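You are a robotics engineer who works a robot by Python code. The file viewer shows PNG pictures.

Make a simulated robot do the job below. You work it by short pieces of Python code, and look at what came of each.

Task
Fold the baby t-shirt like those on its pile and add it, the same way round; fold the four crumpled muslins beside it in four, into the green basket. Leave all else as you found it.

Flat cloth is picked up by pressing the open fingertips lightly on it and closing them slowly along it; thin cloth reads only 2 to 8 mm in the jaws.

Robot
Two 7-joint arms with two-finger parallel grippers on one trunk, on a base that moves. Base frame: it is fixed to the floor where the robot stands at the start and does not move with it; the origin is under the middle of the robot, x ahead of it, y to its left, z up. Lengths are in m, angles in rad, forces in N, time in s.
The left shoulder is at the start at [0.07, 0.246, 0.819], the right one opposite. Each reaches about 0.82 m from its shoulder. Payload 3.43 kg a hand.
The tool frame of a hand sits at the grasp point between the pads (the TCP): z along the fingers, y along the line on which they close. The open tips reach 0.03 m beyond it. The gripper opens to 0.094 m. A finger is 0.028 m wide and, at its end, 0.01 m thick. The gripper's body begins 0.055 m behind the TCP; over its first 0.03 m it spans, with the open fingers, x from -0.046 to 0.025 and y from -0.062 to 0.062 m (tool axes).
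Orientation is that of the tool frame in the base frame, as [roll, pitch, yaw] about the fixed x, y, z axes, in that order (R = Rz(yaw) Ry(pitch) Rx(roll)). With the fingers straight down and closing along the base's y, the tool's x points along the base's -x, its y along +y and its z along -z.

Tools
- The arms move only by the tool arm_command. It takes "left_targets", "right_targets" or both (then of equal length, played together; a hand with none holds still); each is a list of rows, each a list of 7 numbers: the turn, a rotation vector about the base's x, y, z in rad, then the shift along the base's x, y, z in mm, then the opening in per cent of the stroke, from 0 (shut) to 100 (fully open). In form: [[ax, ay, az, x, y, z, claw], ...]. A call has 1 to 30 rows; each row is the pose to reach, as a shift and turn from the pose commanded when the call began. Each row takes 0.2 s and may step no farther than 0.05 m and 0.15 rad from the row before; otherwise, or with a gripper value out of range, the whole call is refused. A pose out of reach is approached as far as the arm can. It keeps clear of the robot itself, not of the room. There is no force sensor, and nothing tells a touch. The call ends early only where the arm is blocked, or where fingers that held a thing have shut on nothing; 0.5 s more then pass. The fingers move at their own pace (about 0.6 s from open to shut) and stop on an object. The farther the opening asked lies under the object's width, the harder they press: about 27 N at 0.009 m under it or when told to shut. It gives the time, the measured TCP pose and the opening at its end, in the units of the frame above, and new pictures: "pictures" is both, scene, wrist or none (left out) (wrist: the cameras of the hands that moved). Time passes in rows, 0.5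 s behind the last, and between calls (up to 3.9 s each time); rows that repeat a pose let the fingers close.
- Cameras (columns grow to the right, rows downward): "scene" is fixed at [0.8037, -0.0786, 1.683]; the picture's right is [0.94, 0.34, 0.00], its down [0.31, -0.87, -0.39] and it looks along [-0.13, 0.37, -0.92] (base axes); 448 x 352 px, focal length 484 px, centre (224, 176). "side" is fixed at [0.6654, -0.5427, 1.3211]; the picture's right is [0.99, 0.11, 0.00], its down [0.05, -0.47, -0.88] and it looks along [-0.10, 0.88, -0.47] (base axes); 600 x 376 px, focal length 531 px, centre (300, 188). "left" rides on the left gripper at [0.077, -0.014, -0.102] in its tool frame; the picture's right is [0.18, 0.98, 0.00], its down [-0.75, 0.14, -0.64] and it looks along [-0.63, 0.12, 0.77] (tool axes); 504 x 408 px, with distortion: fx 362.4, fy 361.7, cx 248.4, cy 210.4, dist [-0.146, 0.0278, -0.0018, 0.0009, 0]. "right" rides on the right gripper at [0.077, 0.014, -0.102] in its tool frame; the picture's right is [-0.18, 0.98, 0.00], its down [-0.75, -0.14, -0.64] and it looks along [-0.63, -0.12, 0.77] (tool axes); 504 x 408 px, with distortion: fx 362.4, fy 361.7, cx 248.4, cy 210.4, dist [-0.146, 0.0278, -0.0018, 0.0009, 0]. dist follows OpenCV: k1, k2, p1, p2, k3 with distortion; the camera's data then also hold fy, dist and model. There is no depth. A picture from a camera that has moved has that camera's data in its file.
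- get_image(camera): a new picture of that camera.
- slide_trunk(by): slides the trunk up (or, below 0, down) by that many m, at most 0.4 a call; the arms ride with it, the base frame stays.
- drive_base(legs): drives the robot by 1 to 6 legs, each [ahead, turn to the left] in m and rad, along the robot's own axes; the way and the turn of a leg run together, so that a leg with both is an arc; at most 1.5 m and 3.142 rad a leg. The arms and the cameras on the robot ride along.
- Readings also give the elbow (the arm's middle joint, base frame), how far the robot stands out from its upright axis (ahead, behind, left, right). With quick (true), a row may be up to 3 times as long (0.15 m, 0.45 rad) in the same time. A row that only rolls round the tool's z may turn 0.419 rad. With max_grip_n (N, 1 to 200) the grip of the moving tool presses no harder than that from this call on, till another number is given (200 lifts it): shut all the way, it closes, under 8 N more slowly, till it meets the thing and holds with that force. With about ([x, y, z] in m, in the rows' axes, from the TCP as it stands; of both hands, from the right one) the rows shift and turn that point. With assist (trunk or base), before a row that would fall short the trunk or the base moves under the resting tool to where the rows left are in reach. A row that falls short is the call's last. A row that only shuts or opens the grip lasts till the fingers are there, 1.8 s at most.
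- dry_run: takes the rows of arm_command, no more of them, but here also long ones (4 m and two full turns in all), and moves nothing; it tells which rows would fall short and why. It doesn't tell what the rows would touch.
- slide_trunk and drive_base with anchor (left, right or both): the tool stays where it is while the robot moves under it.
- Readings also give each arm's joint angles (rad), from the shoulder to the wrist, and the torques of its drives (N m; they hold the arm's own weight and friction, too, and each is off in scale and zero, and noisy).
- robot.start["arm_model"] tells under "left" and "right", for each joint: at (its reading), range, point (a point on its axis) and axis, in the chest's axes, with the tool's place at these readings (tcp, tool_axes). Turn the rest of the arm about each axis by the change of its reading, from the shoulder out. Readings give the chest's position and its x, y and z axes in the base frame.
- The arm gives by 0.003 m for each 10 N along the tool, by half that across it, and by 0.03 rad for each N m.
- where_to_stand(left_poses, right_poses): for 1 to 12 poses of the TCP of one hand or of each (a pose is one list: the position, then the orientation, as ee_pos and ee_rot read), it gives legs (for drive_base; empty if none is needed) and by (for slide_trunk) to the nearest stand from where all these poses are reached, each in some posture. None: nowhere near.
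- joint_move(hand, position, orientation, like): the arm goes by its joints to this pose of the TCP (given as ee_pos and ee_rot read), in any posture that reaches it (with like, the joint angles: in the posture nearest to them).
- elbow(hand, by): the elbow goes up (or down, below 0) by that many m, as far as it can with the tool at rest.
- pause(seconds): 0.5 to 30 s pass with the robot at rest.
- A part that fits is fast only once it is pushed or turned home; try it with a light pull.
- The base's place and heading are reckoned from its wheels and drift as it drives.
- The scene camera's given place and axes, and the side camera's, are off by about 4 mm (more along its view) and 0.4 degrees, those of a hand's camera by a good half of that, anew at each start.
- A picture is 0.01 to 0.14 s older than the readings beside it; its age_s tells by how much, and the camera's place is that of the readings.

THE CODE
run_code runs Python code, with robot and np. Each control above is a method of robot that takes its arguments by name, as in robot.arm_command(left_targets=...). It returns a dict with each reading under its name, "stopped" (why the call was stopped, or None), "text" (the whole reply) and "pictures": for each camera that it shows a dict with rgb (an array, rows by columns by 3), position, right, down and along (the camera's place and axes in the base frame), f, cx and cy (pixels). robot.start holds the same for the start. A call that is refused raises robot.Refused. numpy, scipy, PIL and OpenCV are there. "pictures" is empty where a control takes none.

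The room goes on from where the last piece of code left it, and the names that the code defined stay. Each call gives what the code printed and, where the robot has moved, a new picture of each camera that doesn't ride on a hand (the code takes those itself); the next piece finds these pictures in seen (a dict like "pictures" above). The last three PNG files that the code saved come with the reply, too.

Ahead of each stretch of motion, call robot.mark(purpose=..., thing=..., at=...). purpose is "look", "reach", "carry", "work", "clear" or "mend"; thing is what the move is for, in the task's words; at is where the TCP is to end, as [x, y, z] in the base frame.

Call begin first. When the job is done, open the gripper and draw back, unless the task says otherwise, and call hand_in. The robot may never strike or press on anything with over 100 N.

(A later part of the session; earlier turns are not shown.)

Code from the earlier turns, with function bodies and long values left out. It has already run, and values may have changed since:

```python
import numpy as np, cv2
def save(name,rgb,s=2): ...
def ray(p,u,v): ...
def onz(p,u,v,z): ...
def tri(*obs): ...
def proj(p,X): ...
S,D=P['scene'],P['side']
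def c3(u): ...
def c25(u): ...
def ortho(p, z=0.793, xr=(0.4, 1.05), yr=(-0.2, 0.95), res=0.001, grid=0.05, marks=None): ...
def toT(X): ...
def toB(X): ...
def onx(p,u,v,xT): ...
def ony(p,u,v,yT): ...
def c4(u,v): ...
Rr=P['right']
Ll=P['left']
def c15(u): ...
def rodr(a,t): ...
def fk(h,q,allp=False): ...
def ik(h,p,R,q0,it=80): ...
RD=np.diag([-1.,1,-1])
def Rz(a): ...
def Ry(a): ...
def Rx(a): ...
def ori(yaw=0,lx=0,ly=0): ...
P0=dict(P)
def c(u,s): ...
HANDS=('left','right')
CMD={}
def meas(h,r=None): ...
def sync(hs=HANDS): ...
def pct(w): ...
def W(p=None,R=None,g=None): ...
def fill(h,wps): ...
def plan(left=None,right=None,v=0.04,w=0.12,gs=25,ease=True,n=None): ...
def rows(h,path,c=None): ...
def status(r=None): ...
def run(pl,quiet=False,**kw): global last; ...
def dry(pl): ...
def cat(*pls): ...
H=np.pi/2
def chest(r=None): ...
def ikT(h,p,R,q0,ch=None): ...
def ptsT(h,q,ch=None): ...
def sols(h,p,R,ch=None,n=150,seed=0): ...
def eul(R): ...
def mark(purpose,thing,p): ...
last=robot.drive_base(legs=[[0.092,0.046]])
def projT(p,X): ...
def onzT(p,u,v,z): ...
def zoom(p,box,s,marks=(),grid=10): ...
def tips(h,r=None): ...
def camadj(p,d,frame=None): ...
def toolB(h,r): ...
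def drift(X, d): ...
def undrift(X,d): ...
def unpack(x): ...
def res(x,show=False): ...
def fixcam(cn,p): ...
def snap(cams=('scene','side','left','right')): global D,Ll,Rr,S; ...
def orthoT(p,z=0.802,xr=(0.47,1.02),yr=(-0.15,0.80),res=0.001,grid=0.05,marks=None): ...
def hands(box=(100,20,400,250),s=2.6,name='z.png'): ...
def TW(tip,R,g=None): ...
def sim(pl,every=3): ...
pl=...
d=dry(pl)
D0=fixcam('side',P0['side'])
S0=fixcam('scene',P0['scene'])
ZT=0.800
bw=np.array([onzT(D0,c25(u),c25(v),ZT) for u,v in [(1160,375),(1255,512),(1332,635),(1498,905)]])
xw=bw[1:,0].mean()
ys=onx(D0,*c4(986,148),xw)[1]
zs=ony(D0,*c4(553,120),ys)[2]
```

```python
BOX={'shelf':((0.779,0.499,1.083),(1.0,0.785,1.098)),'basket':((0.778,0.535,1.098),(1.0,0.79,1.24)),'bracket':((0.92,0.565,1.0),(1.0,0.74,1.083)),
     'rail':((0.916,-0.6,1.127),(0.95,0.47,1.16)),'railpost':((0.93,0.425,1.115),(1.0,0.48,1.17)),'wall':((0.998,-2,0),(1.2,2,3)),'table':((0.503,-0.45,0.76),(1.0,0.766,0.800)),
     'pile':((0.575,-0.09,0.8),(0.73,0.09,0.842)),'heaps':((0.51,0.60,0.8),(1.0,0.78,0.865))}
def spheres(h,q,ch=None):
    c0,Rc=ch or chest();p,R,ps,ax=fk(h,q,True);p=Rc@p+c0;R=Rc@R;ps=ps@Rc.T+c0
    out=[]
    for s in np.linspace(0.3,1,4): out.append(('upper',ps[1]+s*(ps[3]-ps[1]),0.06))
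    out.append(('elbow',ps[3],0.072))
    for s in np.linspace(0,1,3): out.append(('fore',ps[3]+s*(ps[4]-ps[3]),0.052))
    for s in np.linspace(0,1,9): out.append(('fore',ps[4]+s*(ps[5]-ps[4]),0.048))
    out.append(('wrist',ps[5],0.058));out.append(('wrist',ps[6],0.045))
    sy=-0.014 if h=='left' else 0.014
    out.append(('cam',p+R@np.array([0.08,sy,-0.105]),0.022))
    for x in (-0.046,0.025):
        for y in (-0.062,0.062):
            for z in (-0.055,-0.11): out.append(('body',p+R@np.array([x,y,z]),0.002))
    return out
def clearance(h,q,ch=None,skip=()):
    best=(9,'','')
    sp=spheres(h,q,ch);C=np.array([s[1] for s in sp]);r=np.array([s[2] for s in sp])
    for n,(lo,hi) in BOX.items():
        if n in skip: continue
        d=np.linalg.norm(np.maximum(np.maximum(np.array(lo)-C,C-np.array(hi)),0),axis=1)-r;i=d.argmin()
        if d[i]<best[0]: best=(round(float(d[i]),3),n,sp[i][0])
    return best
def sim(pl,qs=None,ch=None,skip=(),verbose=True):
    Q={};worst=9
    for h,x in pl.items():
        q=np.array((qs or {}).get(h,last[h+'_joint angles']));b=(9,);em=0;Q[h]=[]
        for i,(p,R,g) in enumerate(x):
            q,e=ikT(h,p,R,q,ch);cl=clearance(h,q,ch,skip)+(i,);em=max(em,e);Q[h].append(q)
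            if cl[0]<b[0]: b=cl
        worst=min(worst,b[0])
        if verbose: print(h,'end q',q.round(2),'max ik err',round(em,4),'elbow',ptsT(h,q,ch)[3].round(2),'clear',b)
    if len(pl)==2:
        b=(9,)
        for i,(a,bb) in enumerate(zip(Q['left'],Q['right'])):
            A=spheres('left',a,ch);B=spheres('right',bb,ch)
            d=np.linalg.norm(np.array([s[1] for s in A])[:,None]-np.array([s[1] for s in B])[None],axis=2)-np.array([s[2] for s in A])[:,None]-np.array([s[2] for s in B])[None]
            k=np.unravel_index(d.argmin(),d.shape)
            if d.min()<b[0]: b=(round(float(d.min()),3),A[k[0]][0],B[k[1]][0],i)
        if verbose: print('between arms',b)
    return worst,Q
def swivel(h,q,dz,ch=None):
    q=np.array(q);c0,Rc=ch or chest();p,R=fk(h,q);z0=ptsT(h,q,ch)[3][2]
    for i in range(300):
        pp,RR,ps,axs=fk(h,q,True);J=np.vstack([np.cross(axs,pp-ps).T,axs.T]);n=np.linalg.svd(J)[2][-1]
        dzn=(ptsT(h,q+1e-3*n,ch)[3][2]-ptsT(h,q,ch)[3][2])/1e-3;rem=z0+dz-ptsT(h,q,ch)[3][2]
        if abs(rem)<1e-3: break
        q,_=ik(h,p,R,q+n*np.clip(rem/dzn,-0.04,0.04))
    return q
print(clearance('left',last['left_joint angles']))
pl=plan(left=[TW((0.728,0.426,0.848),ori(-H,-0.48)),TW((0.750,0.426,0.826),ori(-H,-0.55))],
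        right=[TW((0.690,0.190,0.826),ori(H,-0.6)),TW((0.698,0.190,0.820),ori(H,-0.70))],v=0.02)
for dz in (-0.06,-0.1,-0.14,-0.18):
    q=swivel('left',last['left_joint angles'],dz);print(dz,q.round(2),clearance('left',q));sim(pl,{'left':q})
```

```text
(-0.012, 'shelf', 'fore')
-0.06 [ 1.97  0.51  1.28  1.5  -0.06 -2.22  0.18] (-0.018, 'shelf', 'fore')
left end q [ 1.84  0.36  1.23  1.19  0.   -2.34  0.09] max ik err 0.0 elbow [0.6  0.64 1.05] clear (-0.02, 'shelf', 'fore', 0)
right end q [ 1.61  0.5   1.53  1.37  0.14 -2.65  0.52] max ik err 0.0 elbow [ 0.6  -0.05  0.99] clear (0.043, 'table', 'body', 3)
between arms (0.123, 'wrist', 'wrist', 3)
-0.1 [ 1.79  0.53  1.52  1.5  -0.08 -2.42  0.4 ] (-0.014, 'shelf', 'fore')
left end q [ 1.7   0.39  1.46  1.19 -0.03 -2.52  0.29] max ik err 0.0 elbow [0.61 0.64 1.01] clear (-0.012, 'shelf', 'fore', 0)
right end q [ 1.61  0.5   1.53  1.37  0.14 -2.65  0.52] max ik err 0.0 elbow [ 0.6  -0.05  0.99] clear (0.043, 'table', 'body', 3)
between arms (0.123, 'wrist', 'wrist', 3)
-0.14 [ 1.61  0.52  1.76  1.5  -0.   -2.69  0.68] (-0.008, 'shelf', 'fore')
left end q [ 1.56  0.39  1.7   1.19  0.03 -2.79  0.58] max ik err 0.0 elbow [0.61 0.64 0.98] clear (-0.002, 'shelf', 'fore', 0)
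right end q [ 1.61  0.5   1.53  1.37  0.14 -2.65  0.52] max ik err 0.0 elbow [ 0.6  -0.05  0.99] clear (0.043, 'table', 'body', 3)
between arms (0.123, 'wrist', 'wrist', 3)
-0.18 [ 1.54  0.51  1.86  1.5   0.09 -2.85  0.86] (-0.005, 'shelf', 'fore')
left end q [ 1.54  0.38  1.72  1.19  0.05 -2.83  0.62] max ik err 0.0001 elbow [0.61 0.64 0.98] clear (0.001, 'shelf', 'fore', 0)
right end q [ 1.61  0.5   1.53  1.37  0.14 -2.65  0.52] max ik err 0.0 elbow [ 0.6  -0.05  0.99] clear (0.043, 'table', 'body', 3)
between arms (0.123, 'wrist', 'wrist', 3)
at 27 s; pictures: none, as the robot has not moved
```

```python
def tipof(h): return CMD[h][0]+0.03*CMD[h][1][:,2]
print(tipof('left'),tipof('right'))
for lx,ly in [(-0.2,0.0),(-0.2,0.25),(-0.3,0.35),(-0.35,0.45),(-0.1,0.2)]:
    pl=plan(left=[TW((0.715,0.426,0.855),ori(-H,lx,ly*0.8)),TW((0.750,0.426,0.824),ori(-H,lx,ly))],
        right=[TW((0.688,0.190,0.827),ori(H,-0.58)),TW((0.698,0.190,0.820),ori(H,-0.70))],v=0.02,w=0.1)
    w_,Q=sim(pl,verbose=False);print(lx,ly,[clearance('left',q)[0] for q in Q['left']])
```

```text
[0.70600577 0.42470948 0.86819433] [0.68086263 0.18898321 0.82941029]
-0.2 0.0 [-0.007, 0.001, 0.012, 0.008, 0.0, -0.005]
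-0.2 0.25 [-0.002, 0.01, 0.024, 0.037, 0.035, 0.028, 0.022]
-0.3 0.35 [-0.002, 0.01, 0.024, 0.035, 0.034, 0.03, 0.026]
-0.35 0.45 [-0.002, 0.012, 0.025, 0.039, 0.042, 0.04, 0.038]
-0.1 0.2 [-0.001, 0.012, 0.027, 0.043, 0.045, 0.036, 0.029]
at 27 s; pictures: none, as the robot has not moved
```

```python
def go(pl,purpose=None,thing=None,h=None,minclear=0.005,skip=(),**kw):
    w_,Q=sim(pl,skip=skip)
    N=len(next(iter(pl.values())));idx=np.unique(np.linspace(0,N-1,min(N,30)).round().astype(int))
    d=robot.dry_run(**{hh+'_targets':rows(hh,[x[i] for i in idx]) for hh,x in pl.items()})
    if 'short' in d['text'] or w_<minclear:
        raise RuntimeError('NOT RUN: %s clear %s'%(d['text'],w_))
    if purpose: mark(purpose,thing,pl[h or next(iter(pl))][-1][0])
    return run(pl,**kw)
def views(name='o.png',sb=(140,0,410,260),db=(250,60,520,280)):
    a=zoom(S,sb,780/(sb[3]-sb[1]),grid=0);b=zoom(D,db,780/(db[3]-db[1]),grid=0);n=min(len(a),len(b))
    save(name,np.hstack([a[:n],b[:n]]),1)
pl=plan(left=[TW((0.715,0.426,0.855),ori(-H,-0.28,0.26)),TW((0.750,0.426,0.824),ori(-H,-0.3,0.35))],
        right=[TW((0.688,0.190,0.827),ori(H,-0.58)),TW((0.698,0.190,0.820),ori(H,-0.70))],v=0.02,w=0.1)
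go(pl,'work','baby t-shirt',minclear=-0.005)
A6=snap();hands((0,0,504,300),1.55);views()
```

```text
left end q [ 2.16  0.11  0.83  1.34 -0.12 -2.03 -0.06] max ik err 0.0 elbow [0.58 0.57 1.13] clear (-0.002, 'shelf', 'fore', 0)
right end q [ 1.61  0.5   1.53  1.37  0.14 -2.65  0.52] max ik err 0.0002 elbow [ 0.6  -0.05  0.99] clear (0.043, 'table', 'body', 6)
between arms (0.051, 'wrist', 'wrist', 6)
left T [0.7582 0.416  0.851 ] err mm [-0.4  0.1  0.1] rot err 0.004 w 0.0035 q [ 2.17  0.11  0.82  1.34 -0.12 -2.01 -0.08] elb [0.58 0.57 1.13]
right T [0.7176 0.1906 0.8434] err mm [0.3 0.6 0.5] rot err 0.004 w 0.0048 q [ 1.66  0.5   1.46  1.37  0.11 -2.56  0.43] elb [ 0.6  -0.04  1.  ]
chest [0.262 0.314 0.982] t 28.5 stopped None
at 29 s; pictures: scene, side, z.png, o.png
```

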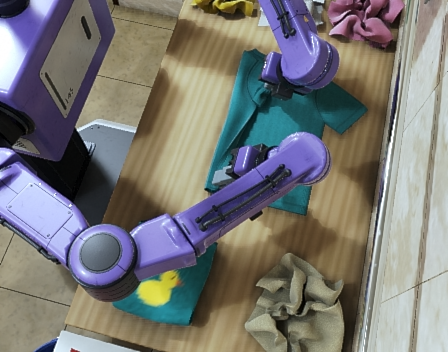

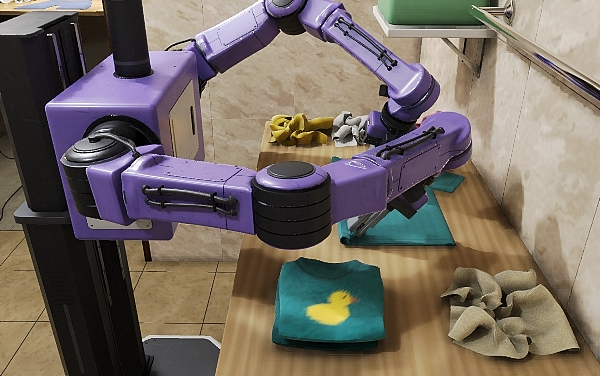

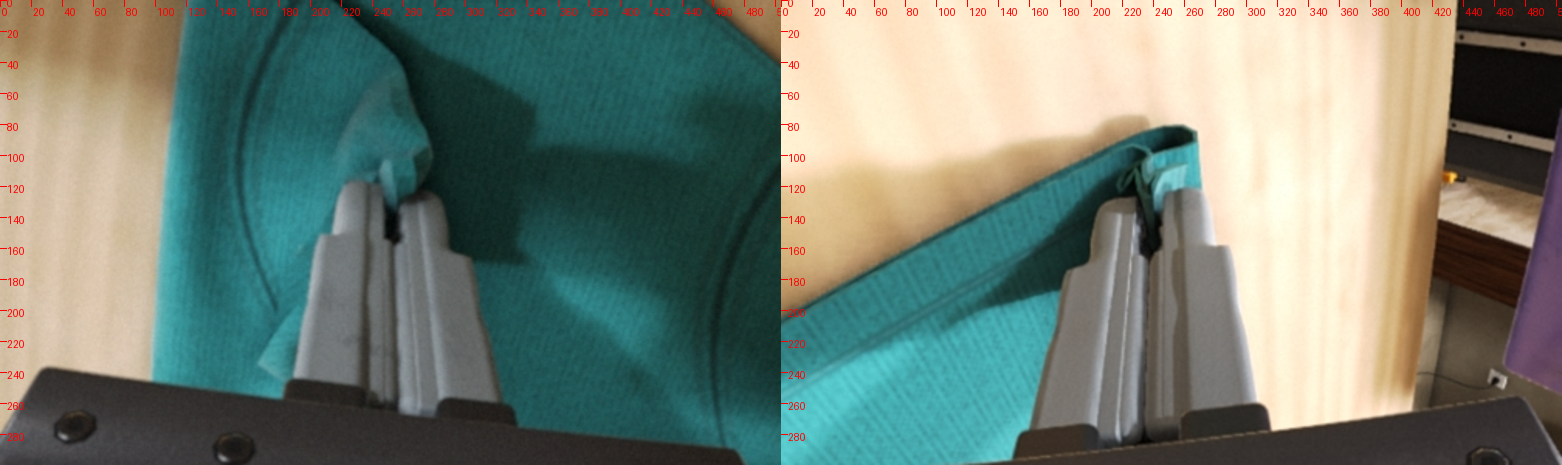

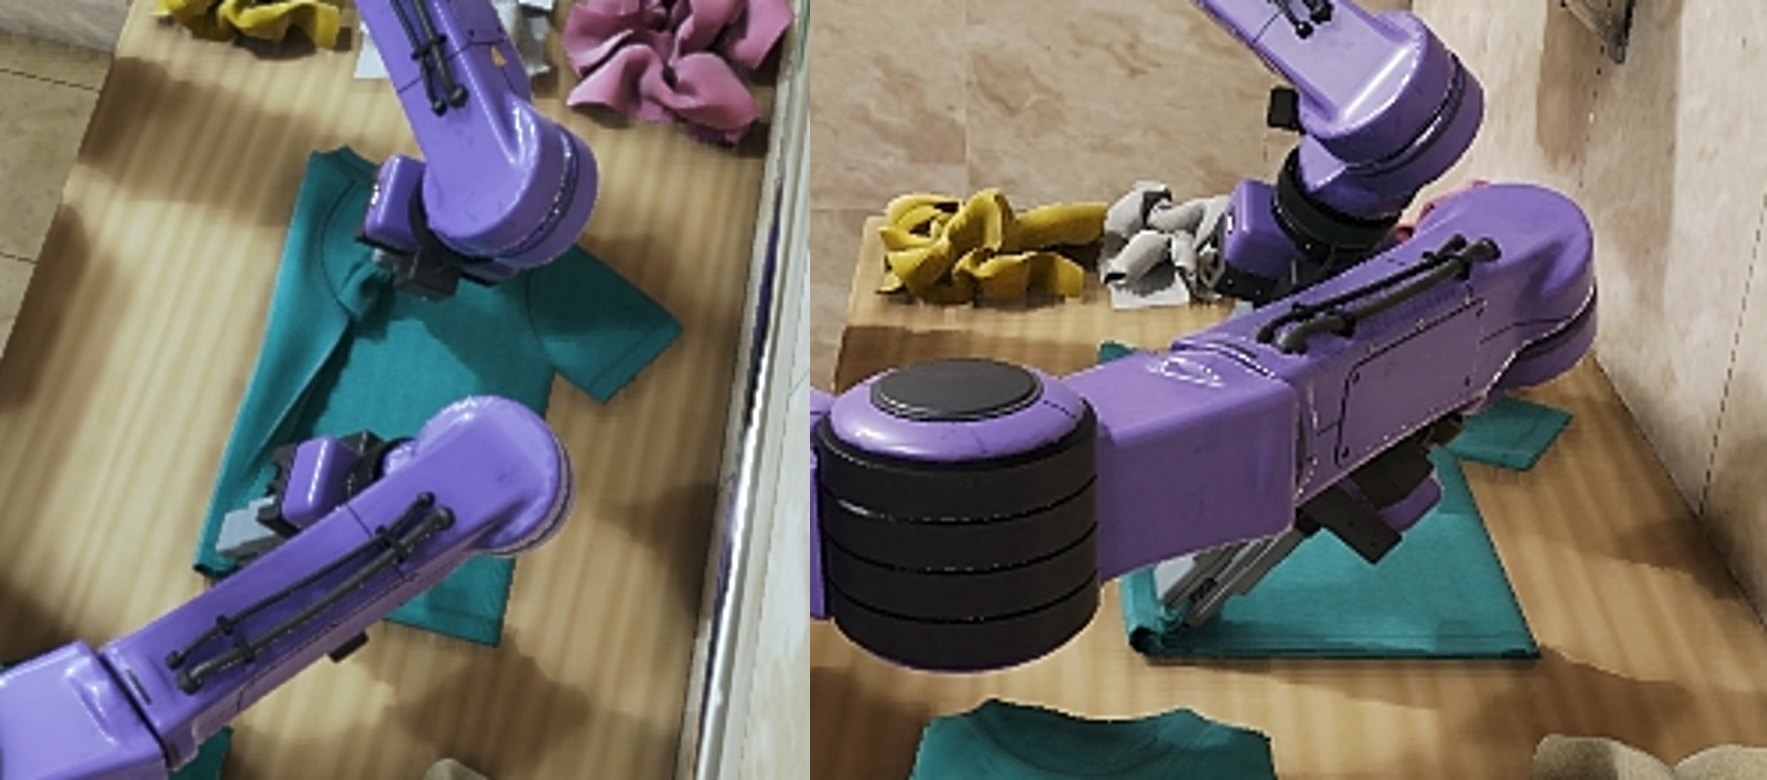

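```python
save('o.png',np.hstack([orthoT(S,0.808,(0.58,1.0),(0.12,0.58),0.0006),orthoT(Ll,0.808,(0.62,0.86),(0.32,0.596),0.00036,0.02)[:767]]),1)
```

```text
at 29 s; pictures: o.png
```

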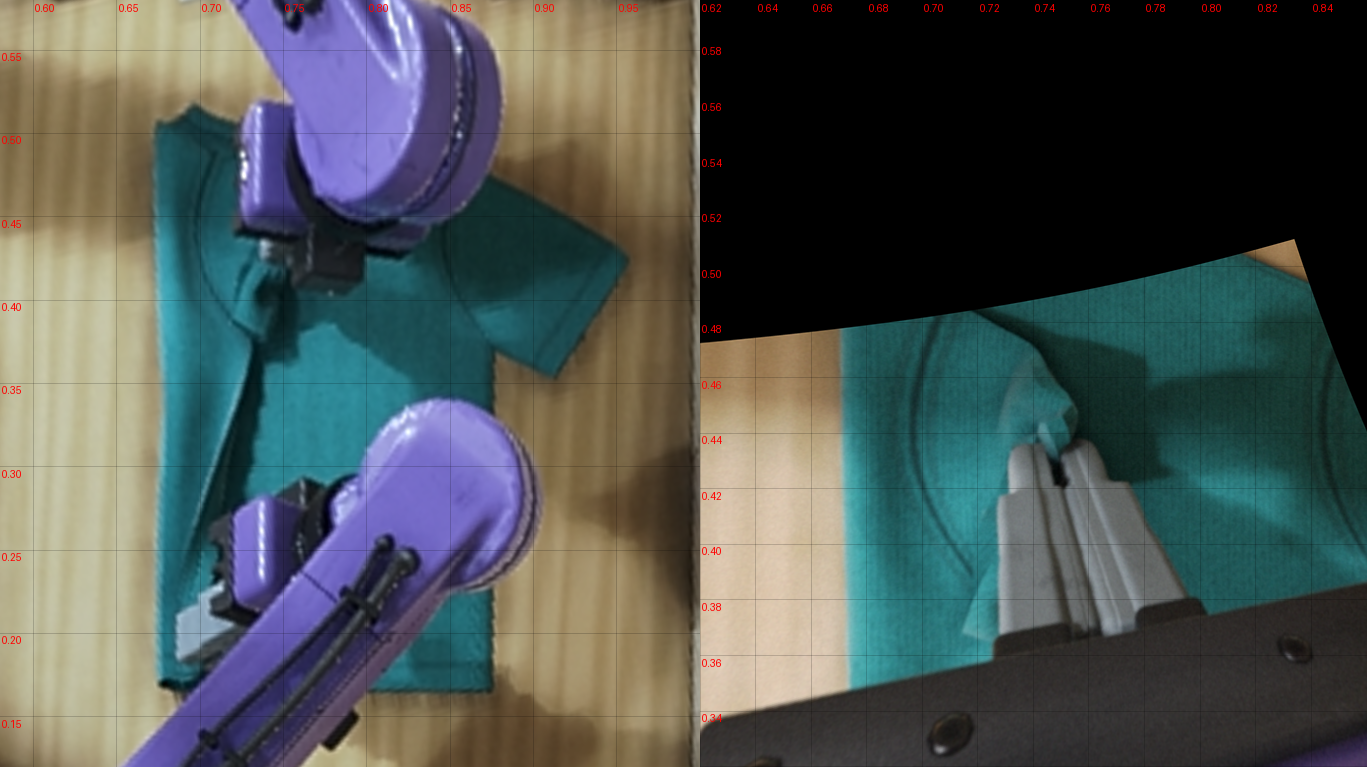

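```python
pl=plan(left=[TW((0.751,0.426,0.822),ori(-H,-0.3,0.35),22),TW((0.79,0.42,0.819),ori(-H,-0.15,0.33),24),TW((0.815,0.42,0.821),ori(-H,0,0.3),26),TW((0.85,0.42,0.85),ori(-H,0.12,0.25),40)],
        right=[TW((0.699,0.190,0.821),ori(H,-0.68),19),TW((0.725,0.190,0.818),ori(H,-0.40),20),TW((0.75,0.190,0.819),ori(H,-0.25),22),TW((0.80,0.190,0.86),ori(H,0),32)],v=0.018,w=0.1,gs=12)
go(pl,'clear','baby t-shirt')
A7=snap();hands((0,0,504,300),1.55);views()
```

```text
left end q [ 2.18  0.16  0.88  1.29 -0.56 -1.67 -0.21] max ik err 0.0002 elbow [0.58 0.58 1.13] clear (0.014, 'shelf', 'fore', 10)
right end q [ 1.57  0.55  1.85  1.53 -0.72 -2.34  0.27] max ik err 0.0 elbow [ 0.59 -0.06  0.99] clear (0.044, 'table', 'body', 0)
between arms (0.043, 'wrist', 'wrist', 4)
left T [0.8467 0.413  0.8789] err mm [0.3 0.4 0. ] rot err 0.007 w 0.0378 q [ 2.18  0.17  0.9   1.29 -0.56 -1.69 -0.21] elb [0.58 0.59 1.13]
right T [0.8002 0.1905 0.8899] err mm [ 0.2  0.5 -0.1] rot err 0.009 w 0.0298 q [ 1.64  0.56  1.75  1.52 -0.7  -2.26  0.21] elb [ 0.59 -0.06  1.  ]
chest [0.262 0.314 0.981] t 31.5 stopped None
at 32 s; pictures: scene, side, z.png, o.png
```

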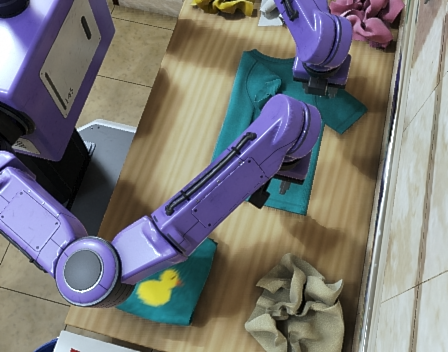

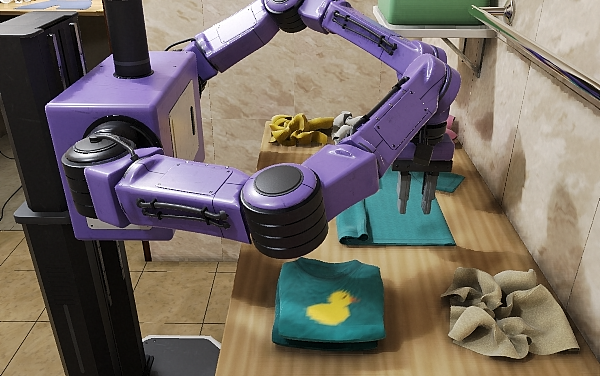

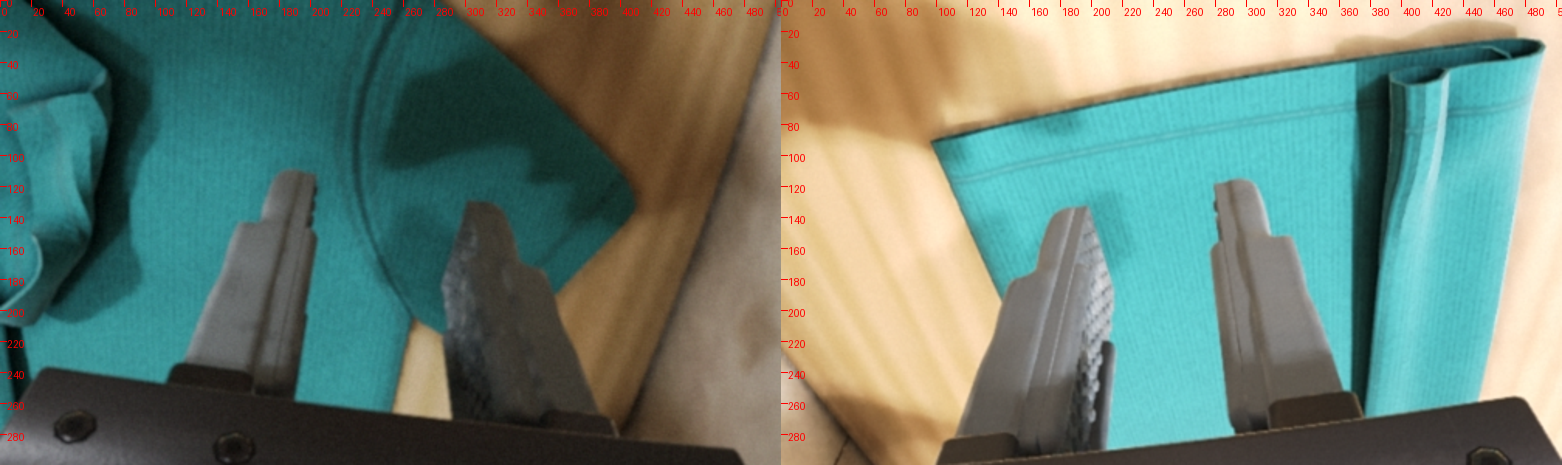

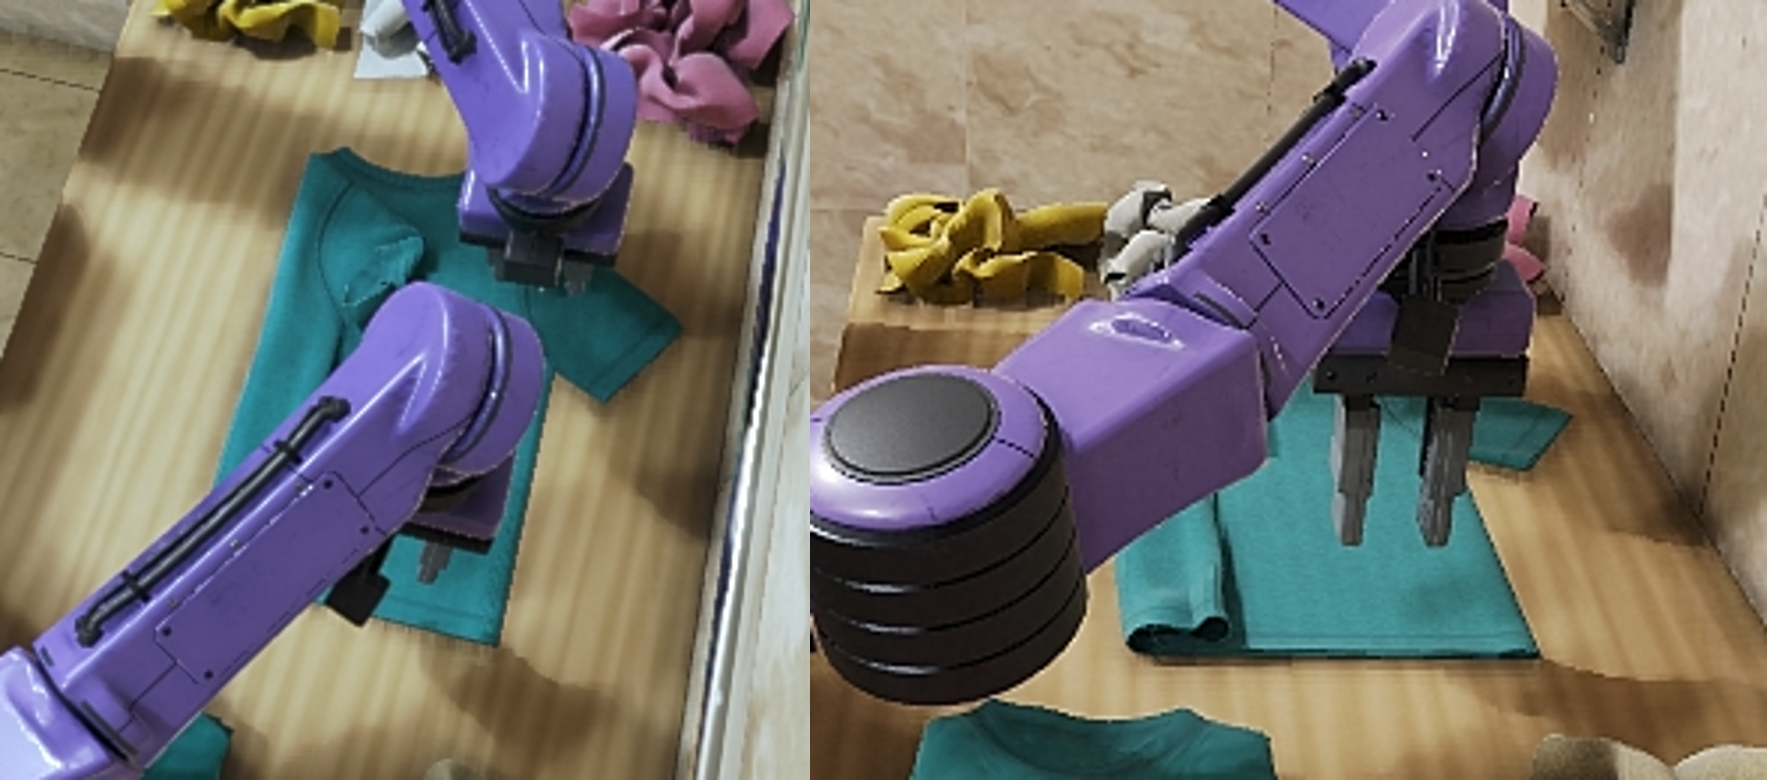

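```python
save('z.png',np.hstack([zoom(S,(220,40,320,140),8,grid=10),zoom(Ll,(0,0,200,200),4,grid=20)]),1)
save('o.png',np.hstack([orthoT(S,0.808,(0.62,1.0),(0.12,0.58),0.0007),orthoT(Ll,0.808,(0.62,1.0),(0.12,0.58),0.0007),orthoT(Rr,0.806,(0.62,1.0),(0.12,0.58),0.0007)]),1)
save('z2.png',np.hstack([zoom(D,(330,200,400,260),10,grid=10),zoom(Rr,(370,10,504,130),5,grid=20)]),1)
```

```text
at 32 s; pictures: z.png, o.png, z2.png
```

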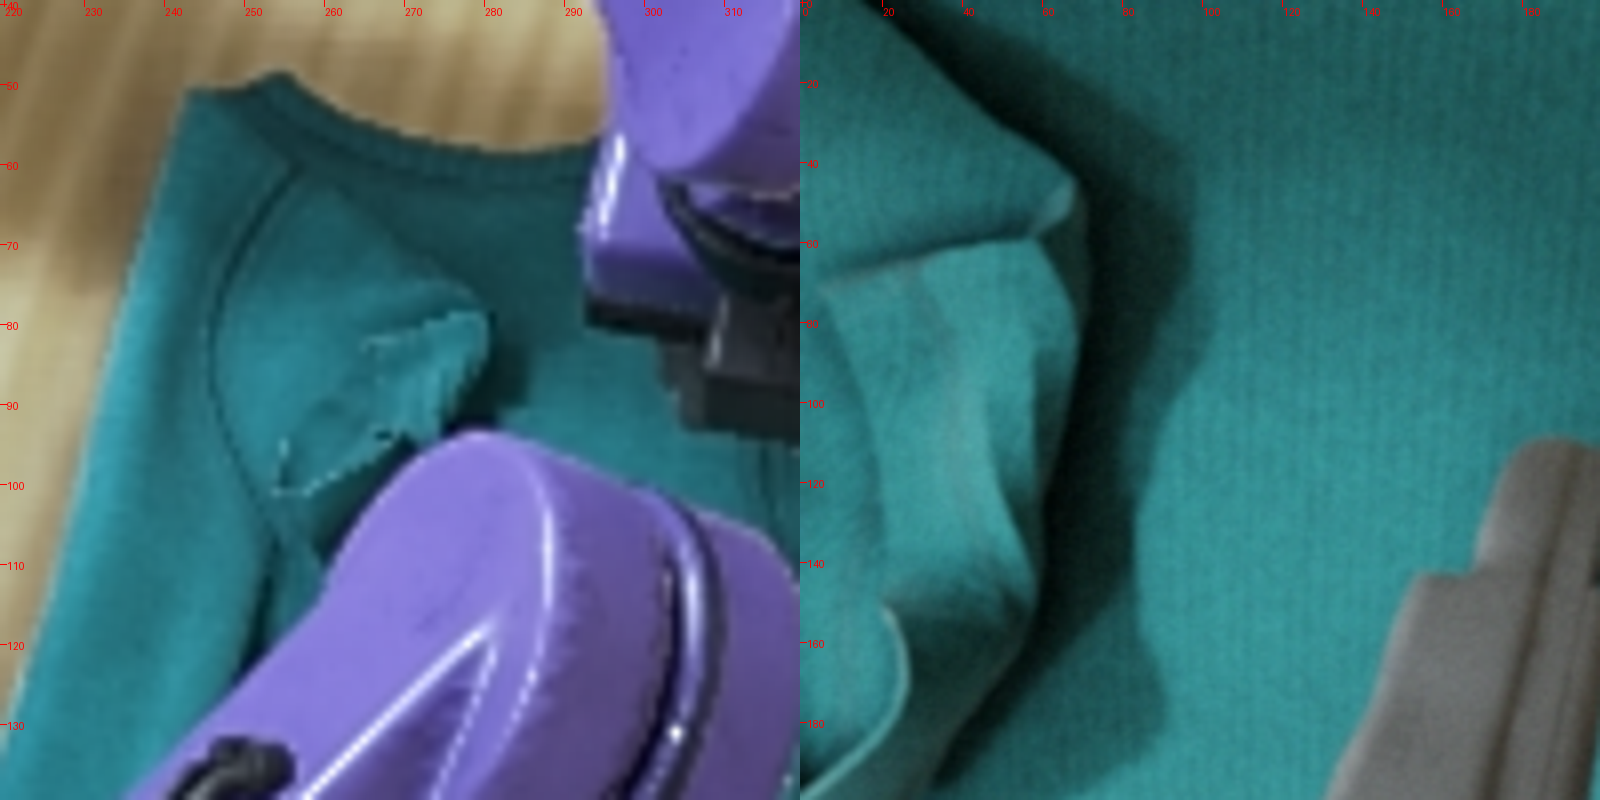

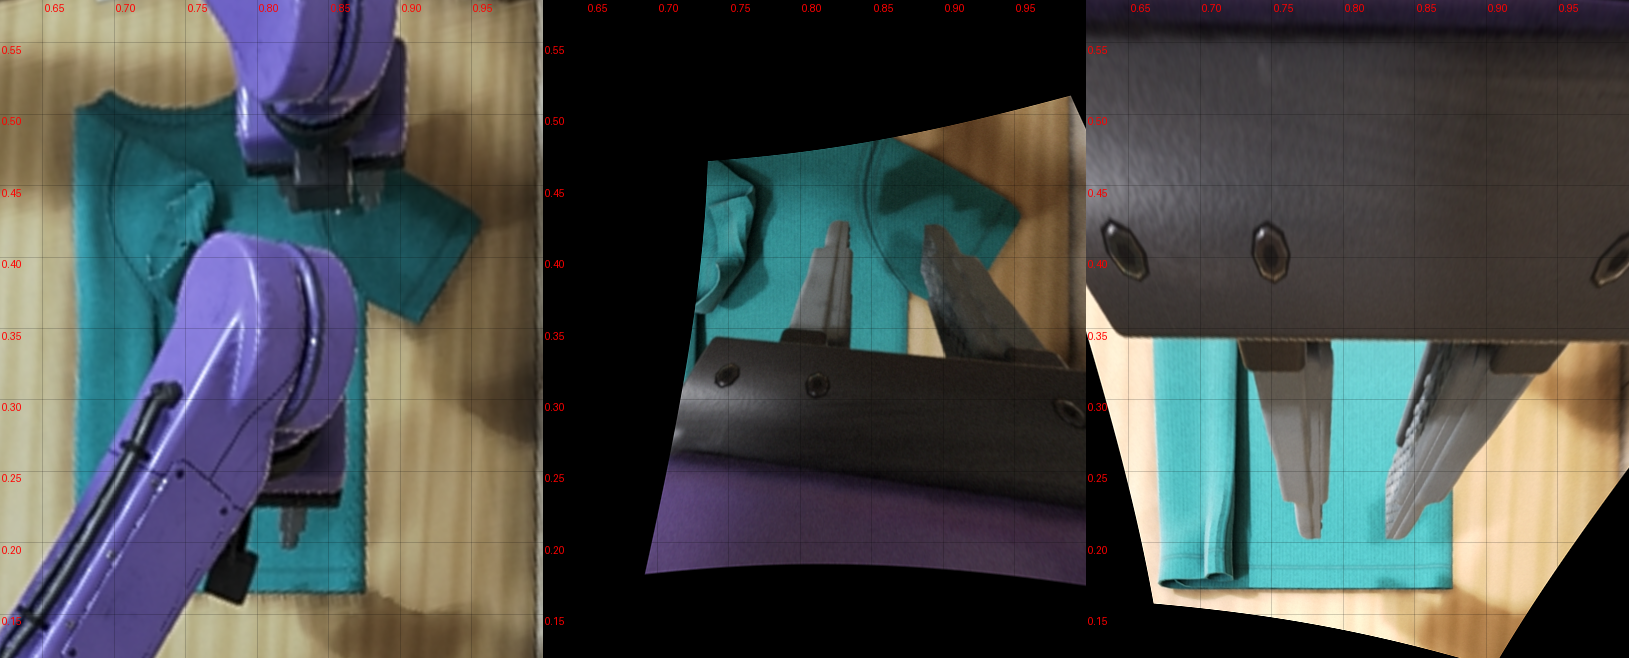

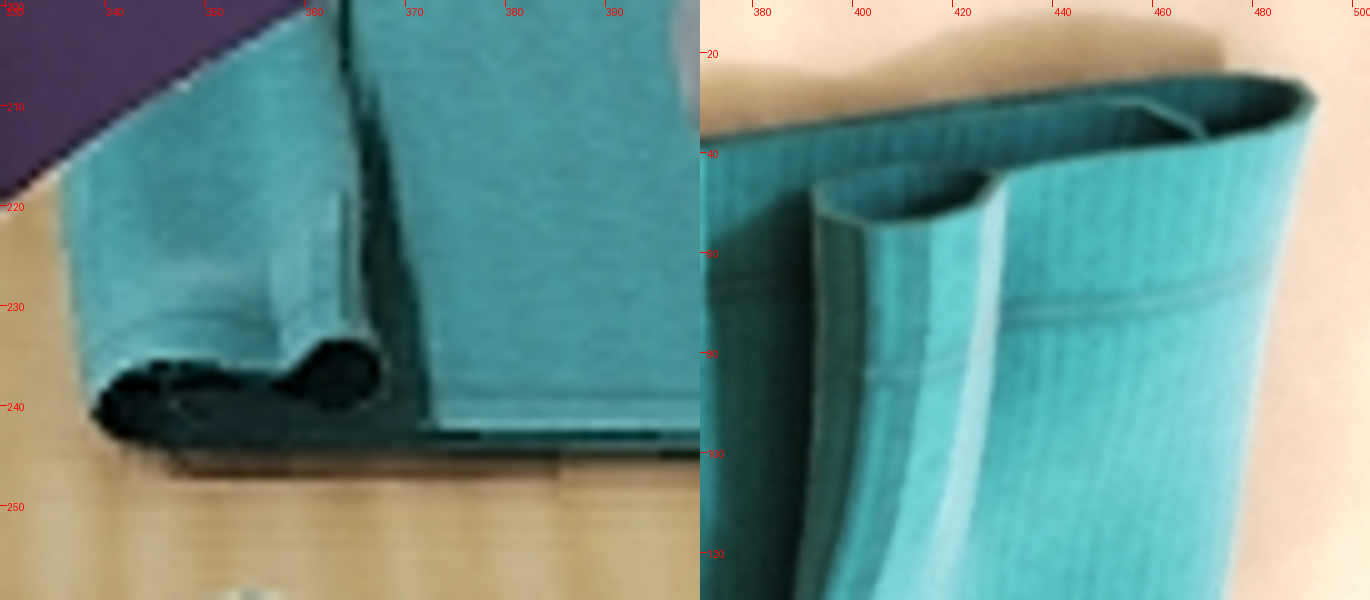

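```python
def triT(*obs):
    X,e=tri(*obs);return toT(X).round(4),e
print('corner',triT((S,265,82.3),(Ll,5,70)))
print('crease top',triT((S,279,78.5),(Ll,57,59)))
print('cuff low',triT((S,254,101),(Ll,0,203)))
print('hem bulb top',triT((D,362,233.5),(Rr,412,53)),'fold',triT((D,338.5,240.5),(Rr,492,29)))
for z in (0.804,): print('far slv',onzT(Ll,c(637,1.55),c(205,1.55),z),'hemR',onzT(Rr,c(931-781,1.55),c(142,1.55),z))
```

```text
corner (array([0.7366, 0.4362, 0.8086]), [0.0002, 0.0002])
crease top (array([0.7647, 0.4447, 0.82  ]), [0.0006, 0.0006])
cuff low (array([0.7298, 0.3737, 0.8237]), [0.0043, 0.0043])
hem bulb top (array([0.7151, 0.1758, 0.8188]), [0.0024, 0.0024]) fold (array([0.6728, 0.1706, 0.8093]), [0.0, 0.0])
far slv [0.95734104 0.4297194  0.804     ] hemR [0.87708656 0.16913845 0.804     ]
at 32 s; pictures: none, as the robot has not moved
```

```python
c0,Rc=chest()
def farfold(y=0.405):
    return plan(left=[TW((0.90,y,0.835),ori(-H,0.05,0.1),28),TW((0.927,y,0.815),ori(-H)),TW((0.927,y,0.802),ori(-H)),TW((0.895,y,0.842),ori(-H,0.2,0.1)),TW((0.83,y,0.872),ori(-H,0.45,0.1)),TW((0.76,y,0.85),ori(-H,0.7,0.)),TW((0.72,y,0.83),ori(-H,0.8,0))],
       right=[TW((0.85,0.19,0.835),ori(H),28),TW((0.865,0.19,0.815),ori(H)),TW((0.865,0.19,0.802),ori(H)),TW((0.85,0.19,0.822),ori(H,0.15)),TW((0.825,0.19,0.835),ori(H,0.35)),TW((0.80,0.19,0.83),ori(H,0.6)),TW((0.785,0.19,0.82),ori(H,0.75))],v=0.025)
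pl=farfold()
for dx,dz in [(0,0),(0.03,0),(0.03,-0.06)]:
    ch=(c0+[dx,0,dz],Rc);print('--',dx,dz)
    qs={h:ikT(h,CMD[h][0],CMD[h][1],last[h+'_joint angles'],ch)[0] for h in HANDS}
    print([clearance(h,qs[h],ch) for h in HANDS])
    w_,Q=sim(pl,qs,ch);print([clearance('left',q,ch)[0] for q in Q['left']])
```

```text
-- 0 0
[(0.014, 'shelf', 'fore'), (0.067, 'rail', 'wrist')]
left end q [ 2.66  0.3   0.73  2.42 -1.72 -1.03  0.86] max ik err 0.0001 elbow [0.48 0.63 1.22] clear (-0.019, 'shelf', 'fore', 6)
right end q [ 1.35  0.85  1.78  2.25 -1.8  -1.86  0.36] max ik err 0.0 elbow [ 0.54 -0.13  0.94] clear (0.038, 'table', 'body', 16)
between arms (0.065, 'wrist', 'wrist', 0)
[0.002, -0.008, -0.016, -0.014, 0.001, -0.013, -0.019, -0.002, 0.015, 0.037, 0.061, 0.083, 0.091, 0.078, 0.066, 0.054, 0.043]
-- 0.03 0
[(0.004, 'shelf', 'fore'), (0.067, 'rail', 'wrist')]
left end q [ 2.67  0.3   0.79  2.48 -1.66 -1.09  0.91] max ik err 0.0065 elbow [0.51 0.63 1.22] clear (-0.036, 'shelf', 'fore', 3)
right end q [ 1.37  0.88  1.76  2.35 -1.76 -1.92  0.45] max ik err 0.0 elbow [ 0.57 -0.14  0.94] clear (0.038, 'table', 'body', 16)
between arms (0.065, 'wrist', 'wrist', 0)
[-0.008, -0.018, -0.032, -0.036, -0.02, -0.03, -0.031, -0.011, 0.007, 0.031, 0.056, 0.079, 0.091, 0.078, 0.066, 0.054, 0.043]
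-- 0.03 -0.06
[(0.01, 'shelf', 'fore'), (0.067, 'rail', 'wrist')]
left end q [ 2.82  0.44  0.85  2.48 -1.42 -1.1   0.66] max ik err 0.0001 elbow [0.47 0.67 1.17] clear (-0.022, 'shelf', 'fore', 6)
right end q [ 1.5   0.87  1.84  2.33 -1.53 -2.01  0.47] max ik err 0.0 elbow [ 0.57 -0.13  0.91] clear (0.013, 'pile', 'elbow', 16)
between arms (0.065, 'wrist', 'wrist', 0)
[-0.003, -0.013, -0.02, -0.016, 0.0, -0.01, -0.022, -0.007, 0.012, 0.034, 0.059, 0.081, 0.091, 0.078, 0.066, 0.054, 0.043]
at 32 s; pictures: none, as the robot has not moved
```

```python
def farfold(y=0.405,ly=0.0):
    return plan(left=[TW((0.89,y,0.825),ori(-H,0.05,max(ly,0.25)),28),TW((0.927,y,0.815),ori(-H,0,ly)),TW((0.927,y,0.802),ori(-H,0,ly)),TW((0.895,y,0.842),ori(-H,0.25,max(ly,0.15))),TW((0.83,y,0.872),ori(-H,0.45,0.1)),TW((0.76,y,0.85),ori(-H,0.6,0.)),TW((0.72,y,0.83),ori(-H,0.7,0))],
       right=[TW((0.85,0.19,0.835),ori(H),28),TW((0.865,0.19,0.815),ori(H)),TW((0.865,0.19,0.802),ori(H)),TW((0.85,0.19,0.822),ori(H,0.15)),TW((0.825,0.19,0.835),ori(H,0.35)),TW((0.80,0.19,0.83),ori(H,0.6)),TW((0.785,0.19,0.82),ori(H,0.75))],v=0.025)
for dx,ly,de in [(0.03,0.25,0),(0.03,0.35,0),(0.04,0.3,0),(0.03,0,-0.15),(0.03,0.1,-0.15)]:
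    pl=farfold(ly=ly);ch=(c0+[dx,0,0],Rc);print('--',dx,ly,de)
    qs={h:ikT(h,CMD[h][0],CMD[h][1],last[h+'_joint angles'],ch)[0] for h in HANDS}
    if de: qs['left']=swivel('left',qs['left'],de,ch)
    w_,Q=sim(pl,qs,ch);print([clearance('left',q,ch)[0] for q in Q['left']])
print([clearance('left',swivel('left',last['left_joint angles'],d))[0] for d in (-0.03,-0.06,-0.09,-0.12,-0.15)])
```

```text
-- 0.03 0.25 0
left end q [ 2.69  0.36  0.78  2.46 -1.55 -1.02  0.73] max ik err 0.0001 elbow [0.5  0.64 1.22] clear (-0.01, 'shelf', 'fore', 3)
right end q [ 1.37  0.88  1.76  2.35 -1.76 -1.92  0.45] max ik err 0.0 elbow [ 0.57 -0.14  0.94] clear (0.038, 'table', 'body', 16)
between arms (0.048, 'wrist', 'wrist', 2)
[0.001, -0.004, -0.007, -0.01, -0.003, -0.007, -0.005, 0.009, 0.021, 0.036, 0.053, 0.072, 0.091, 0.087, 0.076, 0.065, 0.053]
-- 0.03 0.35 0
left end q [ 2.7   0.35  0.78  2.46 -1.55 -1.01  0.73] max ik err 0.0002 elbow [0.5  0.64 1.22] clear (0.005, 'shelf', 'fore', 3)
right end q [ 1.37  0.88  1.76  2.35 -1.76 -1.92  0.45] max ik err 0.0 elbow [ 0.57 -0.14  0.94] clear (0.038, 'table', 'body', 16)
between arms (0.029, 'wrist', 'wrist', 6)
[0.006, 0.006, 0.007, 0.005, 0.007, 0.007, 0.011, 0.022, 0.029, 0.04, 0.053, 0.072, 0.092, 0.087, 0.076, 0.065, 0.053]
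-- 0.04 0.3 0
left end q [ 2.7   0.36  0.8   2.48 -1.53 -1.03  0.75] max ik err 0.0017 elbow [0.51 0.64 1.22] clear (-0.009, 'shelf', 'fore', 3)
right end q [ 1.37  0.89  1.76  2.38 -1.75 -1.94  0.49] max ik err 0.0 elbow [ 0.57 -0.14  0.95] clear (0.038, 'table', 'body', 16)
between arms (0.038, 'wrist', 'wrist', 2)
[0.001, -0.003, -0.005, -0.009, -0.007, -0.009, -0.0, 0.013, 0.023, 0.036, 0.051, 0.07, 0.09, 0.087, 0.076, 0.065, 0.053]
-- 0.03 0 -0.15
left end q [ 1.34  0.74  1.82  2.46 -1.5  -2.26  0.79] max ik err 0.0001 elbow [0.59 0.73 0.94] clear (-0.001, 'heaps', 'elbow', 17)
right end q [ 1.37  0.88  1.76  2.35 -1.76 -1.92  0.45] max ik err 0.0 elbow [ 0.57 -0.14  0.94] clear (0.038, 'table', 'body', 17)
between arms (0.048, 'wrist', 'wrist', 2)
[0.014, 0.025, 0.031, 0.029, 0.01, 0.007, 0.015, 0.021, 0.02, 0.016, 0.024, 0.03, 0.025, 0.018, 0.01, 0.006, 0.003, -0.001]
-- 0.03 0.1 -0.15
left end q [ 1.35  0.74  1.82  2.46 -1.5  -2.25  0.78] max ik err 0.0001 elbow [0.59 0.73 0.94] clear (-0.0, 'heaps', 'elbow', 16)
right end q [ 1.37  0.88  1.76  2.35 -1.76 -1.92  0.45] max ik err 0.0 elbow [ 0.57 -0.14  0.94] clear (0.038, 'table', 'body', 16)
between arms (0.048, 'wrist', 'wrist', 2)
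[0.014, 0.024, 0.031, 0.021, 0.007, 0.015, 0.023, 0.02, 0.016, 0.023, 0.031, 0.026, 0.019, 0.011, 0.007, 0.003, -0.0]
[0.002, -0.003, 0.0, 0.008, 0.019]
at 32 s; pictures: none, as the robot has not moved
```

```python
def oriS(yaw,side=0,fwd=0):
    """yaw about z, then lean: 'side' about the closing axis (fingers toward the tool's x), 'fwd' toward the tool's y"""
    R0=Rz(yaw)@RD;d=side*R0[:,0]+fwd*R0[:,1]
    return ori(yaw,d[0],d[1])
n_=np.array([-0.862,0.507,0]);yw=-H-0.53
def far2(side,cy):
    cuff=np.array([0.957-(0.430-cy)*0.587,cy,0]);g=cuff+0.017*n_;zc=0.801+0.014*np.sin(side);Rg=oriS(yw,side)
    g2=g+0.01*n_
    return g,Rg,zc,plan(left=[TW((0.89,0.41,0.835),oriS(yw+0.15,side),28),TW(g+[0,0,zc+0.012],Rg),TW(g+[0,0,zc],Rg),TW((0.895,g2[1],0.842),oriS(yw+0.2,side,0.1)),TW((0.83,g2[1],0.885),oriS(-H,0.2,0.3)),TW((0.76,g2[1],0.86),oriS(-H+0.3,0.,0.45)),TW((0.715,g2[1],0.83),oriS(-H+0.45,-0.1,0.55))],
       right=[TW((0.85,0.19,0.835),ori(H),28),TW((0.865,0.19,0.815),ori(H)),TW((0.865,0.19,0.802),ori(H)),TW((0.85,0.19,0.822),ori(H,0.15)),TW((0.825,0.19,0.835),ori(H,0.35)),TW((0.80,0.19,0.83),ori(H,0.6)),TW((0.785,0.19,0.82),ori(H,0.75))],v=0.025)
for side,cy in [(0.3,0.405),(0.4,0.405),(0.35,0.395)]:
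    g,Rg,zc,pl=far2(side,cy);print(side,cy,g,Rg[:,2])
    w_,Q=sim(pl);print([clearance('left',q)[0] for q in Q['left']]);print([round(float(q[3]),2) for q in Q['left']]);dry(pl)
```

```text
0.3 0.405 [0.927671 0.413619 0.      ] [ 0.14939532  0.25497692 -0.95533649]
left end q [ 2.65  0.3   0.77  2.26 -1.18 -1.08  0.83] max ik err 0.0001 elbow [0.48 0.63 1.22] clear (-0.001, 'shelf', 'fore', 7)
right end q [ 1.36  0.85  1.78  2.25 -1.8  -1.86  0.36] max ik err 0.0 elbow [ 0.54 -0.13  0.94] clear (0.038, 'table', 'body', 17)
between arms (0.045, 'wrist', 'wrist', 3)
[0.013, 0.011, 0.01, 0.006, 0.005, 0.01, 0.005, -0.001, 0.004, 0.015, 0.031, 0.046, 0.063, 0.081, 0.094, 0.094, 0.079, 0.065]
[1.24, 1.18, 1.09, 0.99, 0.84, 0.78, 0.86, 1.05, 1.21, 1.35, 1.49, 1.63, 1.77, 1.9, 2.01, 2.11, 2.19, 2.26]
18 rows: every row is in reach
0.4 0.405 [0.927671 0.413619 0.      ] [ 0.19686396  0.3359929  -0.92106099]
left end q [ 2.64  0.3   0.77  2.26 -1.18 -1.09  0.83] max ik err 0.0 elbow [0.48 0.63 1.22] clear (0.014, 'shelf', 'fore', 7)
right end q [ 1.36  0.85  1.78  2.25 -1.8  -1.86  0.36] max ik err 0.0 elbow [ 0.54 -0.13  0.94] clear (0.038, 'table', 'body', 18)
between arms (0.028, 'wrist', 'wrist', 3)
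[0.016, 0.02, 0.021, 0.021, 0.02, 0.019, 0.021, 0.014, 0.016, 0.018, 0.026, 0.037, 0.05, 0.066, 0.085, 0.096, 0.093, 0.079, 0.065]
[1.24, 1.19, 1.12, 1.03, 0.93, 0.81, 0.83, 0.98, 1.13, 1.27, 1.4, 1.53, 1.67, 1.8, 1.92, 2.03, 2.12, 2.19, 2.26]
19 rows: every row is in reach
0.35 0.395 [0.921801 0.403619 0.      ] [ 0.17334627  0.29585465 -0.93937271]
left end q [ 2.64  0.26  0.78  2.24 -1.16 -1.08  0.83] max ik err 0.0001 elbow [0.49 0.62 1.22] clear (0.013, 'shelf', 'fore', 0)
right end q [ 1.36  0.85  1.78  2.25 -1.8  -1.86  0.36] max ik err 0.0 elbow [ 0.54 -0.13  0.94] clear (0.038, 'table', 'body', 17)
between arms (0.034, 'wrist', 'wrist', 4)
[0.013, 0.013, 0.014, 0.014, 0.016, 0.02, 0.017, 0.013, 0.017, 0.027, 0.04, 0.053, 0.069, 0.088, 0.101, 0.093, 0.079, 0.065]
[1.24, 1.19, 1.11, 1.01, 0.87, 0.82, 0.9, 1.06, 1.21, 1.35, 1.49, 1.62, 1.76, 1.89, 2.0, 2.09, 2.17, 2.24]
18 rows: every row is in reach
at 32 s; pictures: scene, side
```

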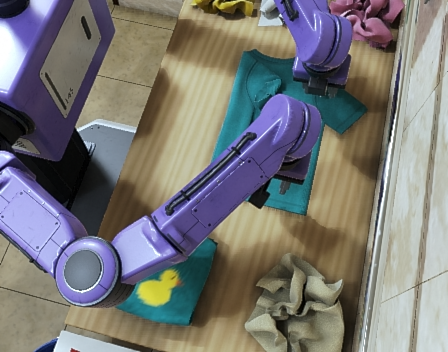

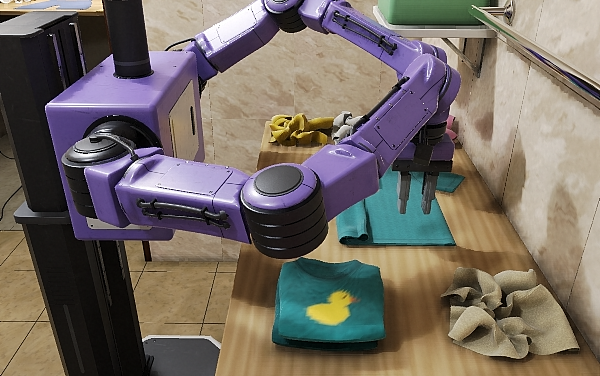

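```python
g,Rg,zc,_=far2(0.36,0.40)
pl=plan(left=[TW((0.895,0.41,0.834),oriS(yw+0.1,0.36),30),TW(g+[0,0,zc+0.012],Rg,28),TW(g+[0,0,zc],Rg)],
        right=[TW((0.84,0.189,0.838),ori(H),30),TW((0.8615,0.189,0.814),ori(H),28),TW((0.8615,0.189,0.8008),ori(H))],v=[0.025,0.02,0.008])
go(pl,'reach','baby t-shirt')
snap();hands()
```

```text
left end q [ 1.89 -0.02  0.97  0.82 -0.74 -1.75 -0.83] max ik err 0.0 elbow [0.61 0.53 1.05] clear (0.013, 'shelf', 'fore', 0)
right end q [ 1.5   0.43  1.8   1.24 -0.95 -2.16 -0.02] max ik err 0.0002 elbow [ 0.61 -0.03  0.97] clear (0.044, 'rail', 'wrist', 4)
between arms (0.038, 'wrist', 'wrist', 4)
left T [0.919  0.3997 0.8351] err mm [-0.4  0.2  1.1] rot err 0.002 w 0.0256 q [ 1.89 -0.02  0.98  0.82 -0.74 -1.75 -0.83] elb [0.61 0.53 1.06]
right T [0.8615 0.1893 0.8332] err mm [-0.   0.3  2.4] rot err 0.003 w 0.0259 q [ 1.51  0.43  1.8   1.23 -0.94 -2.16 -0.03] elb [ 0.61 -0.02  0.97]
chest [0.262 0.314 0.981] t 33.8 stopped None
at 34 s; pictures: scene, side, z.png
```

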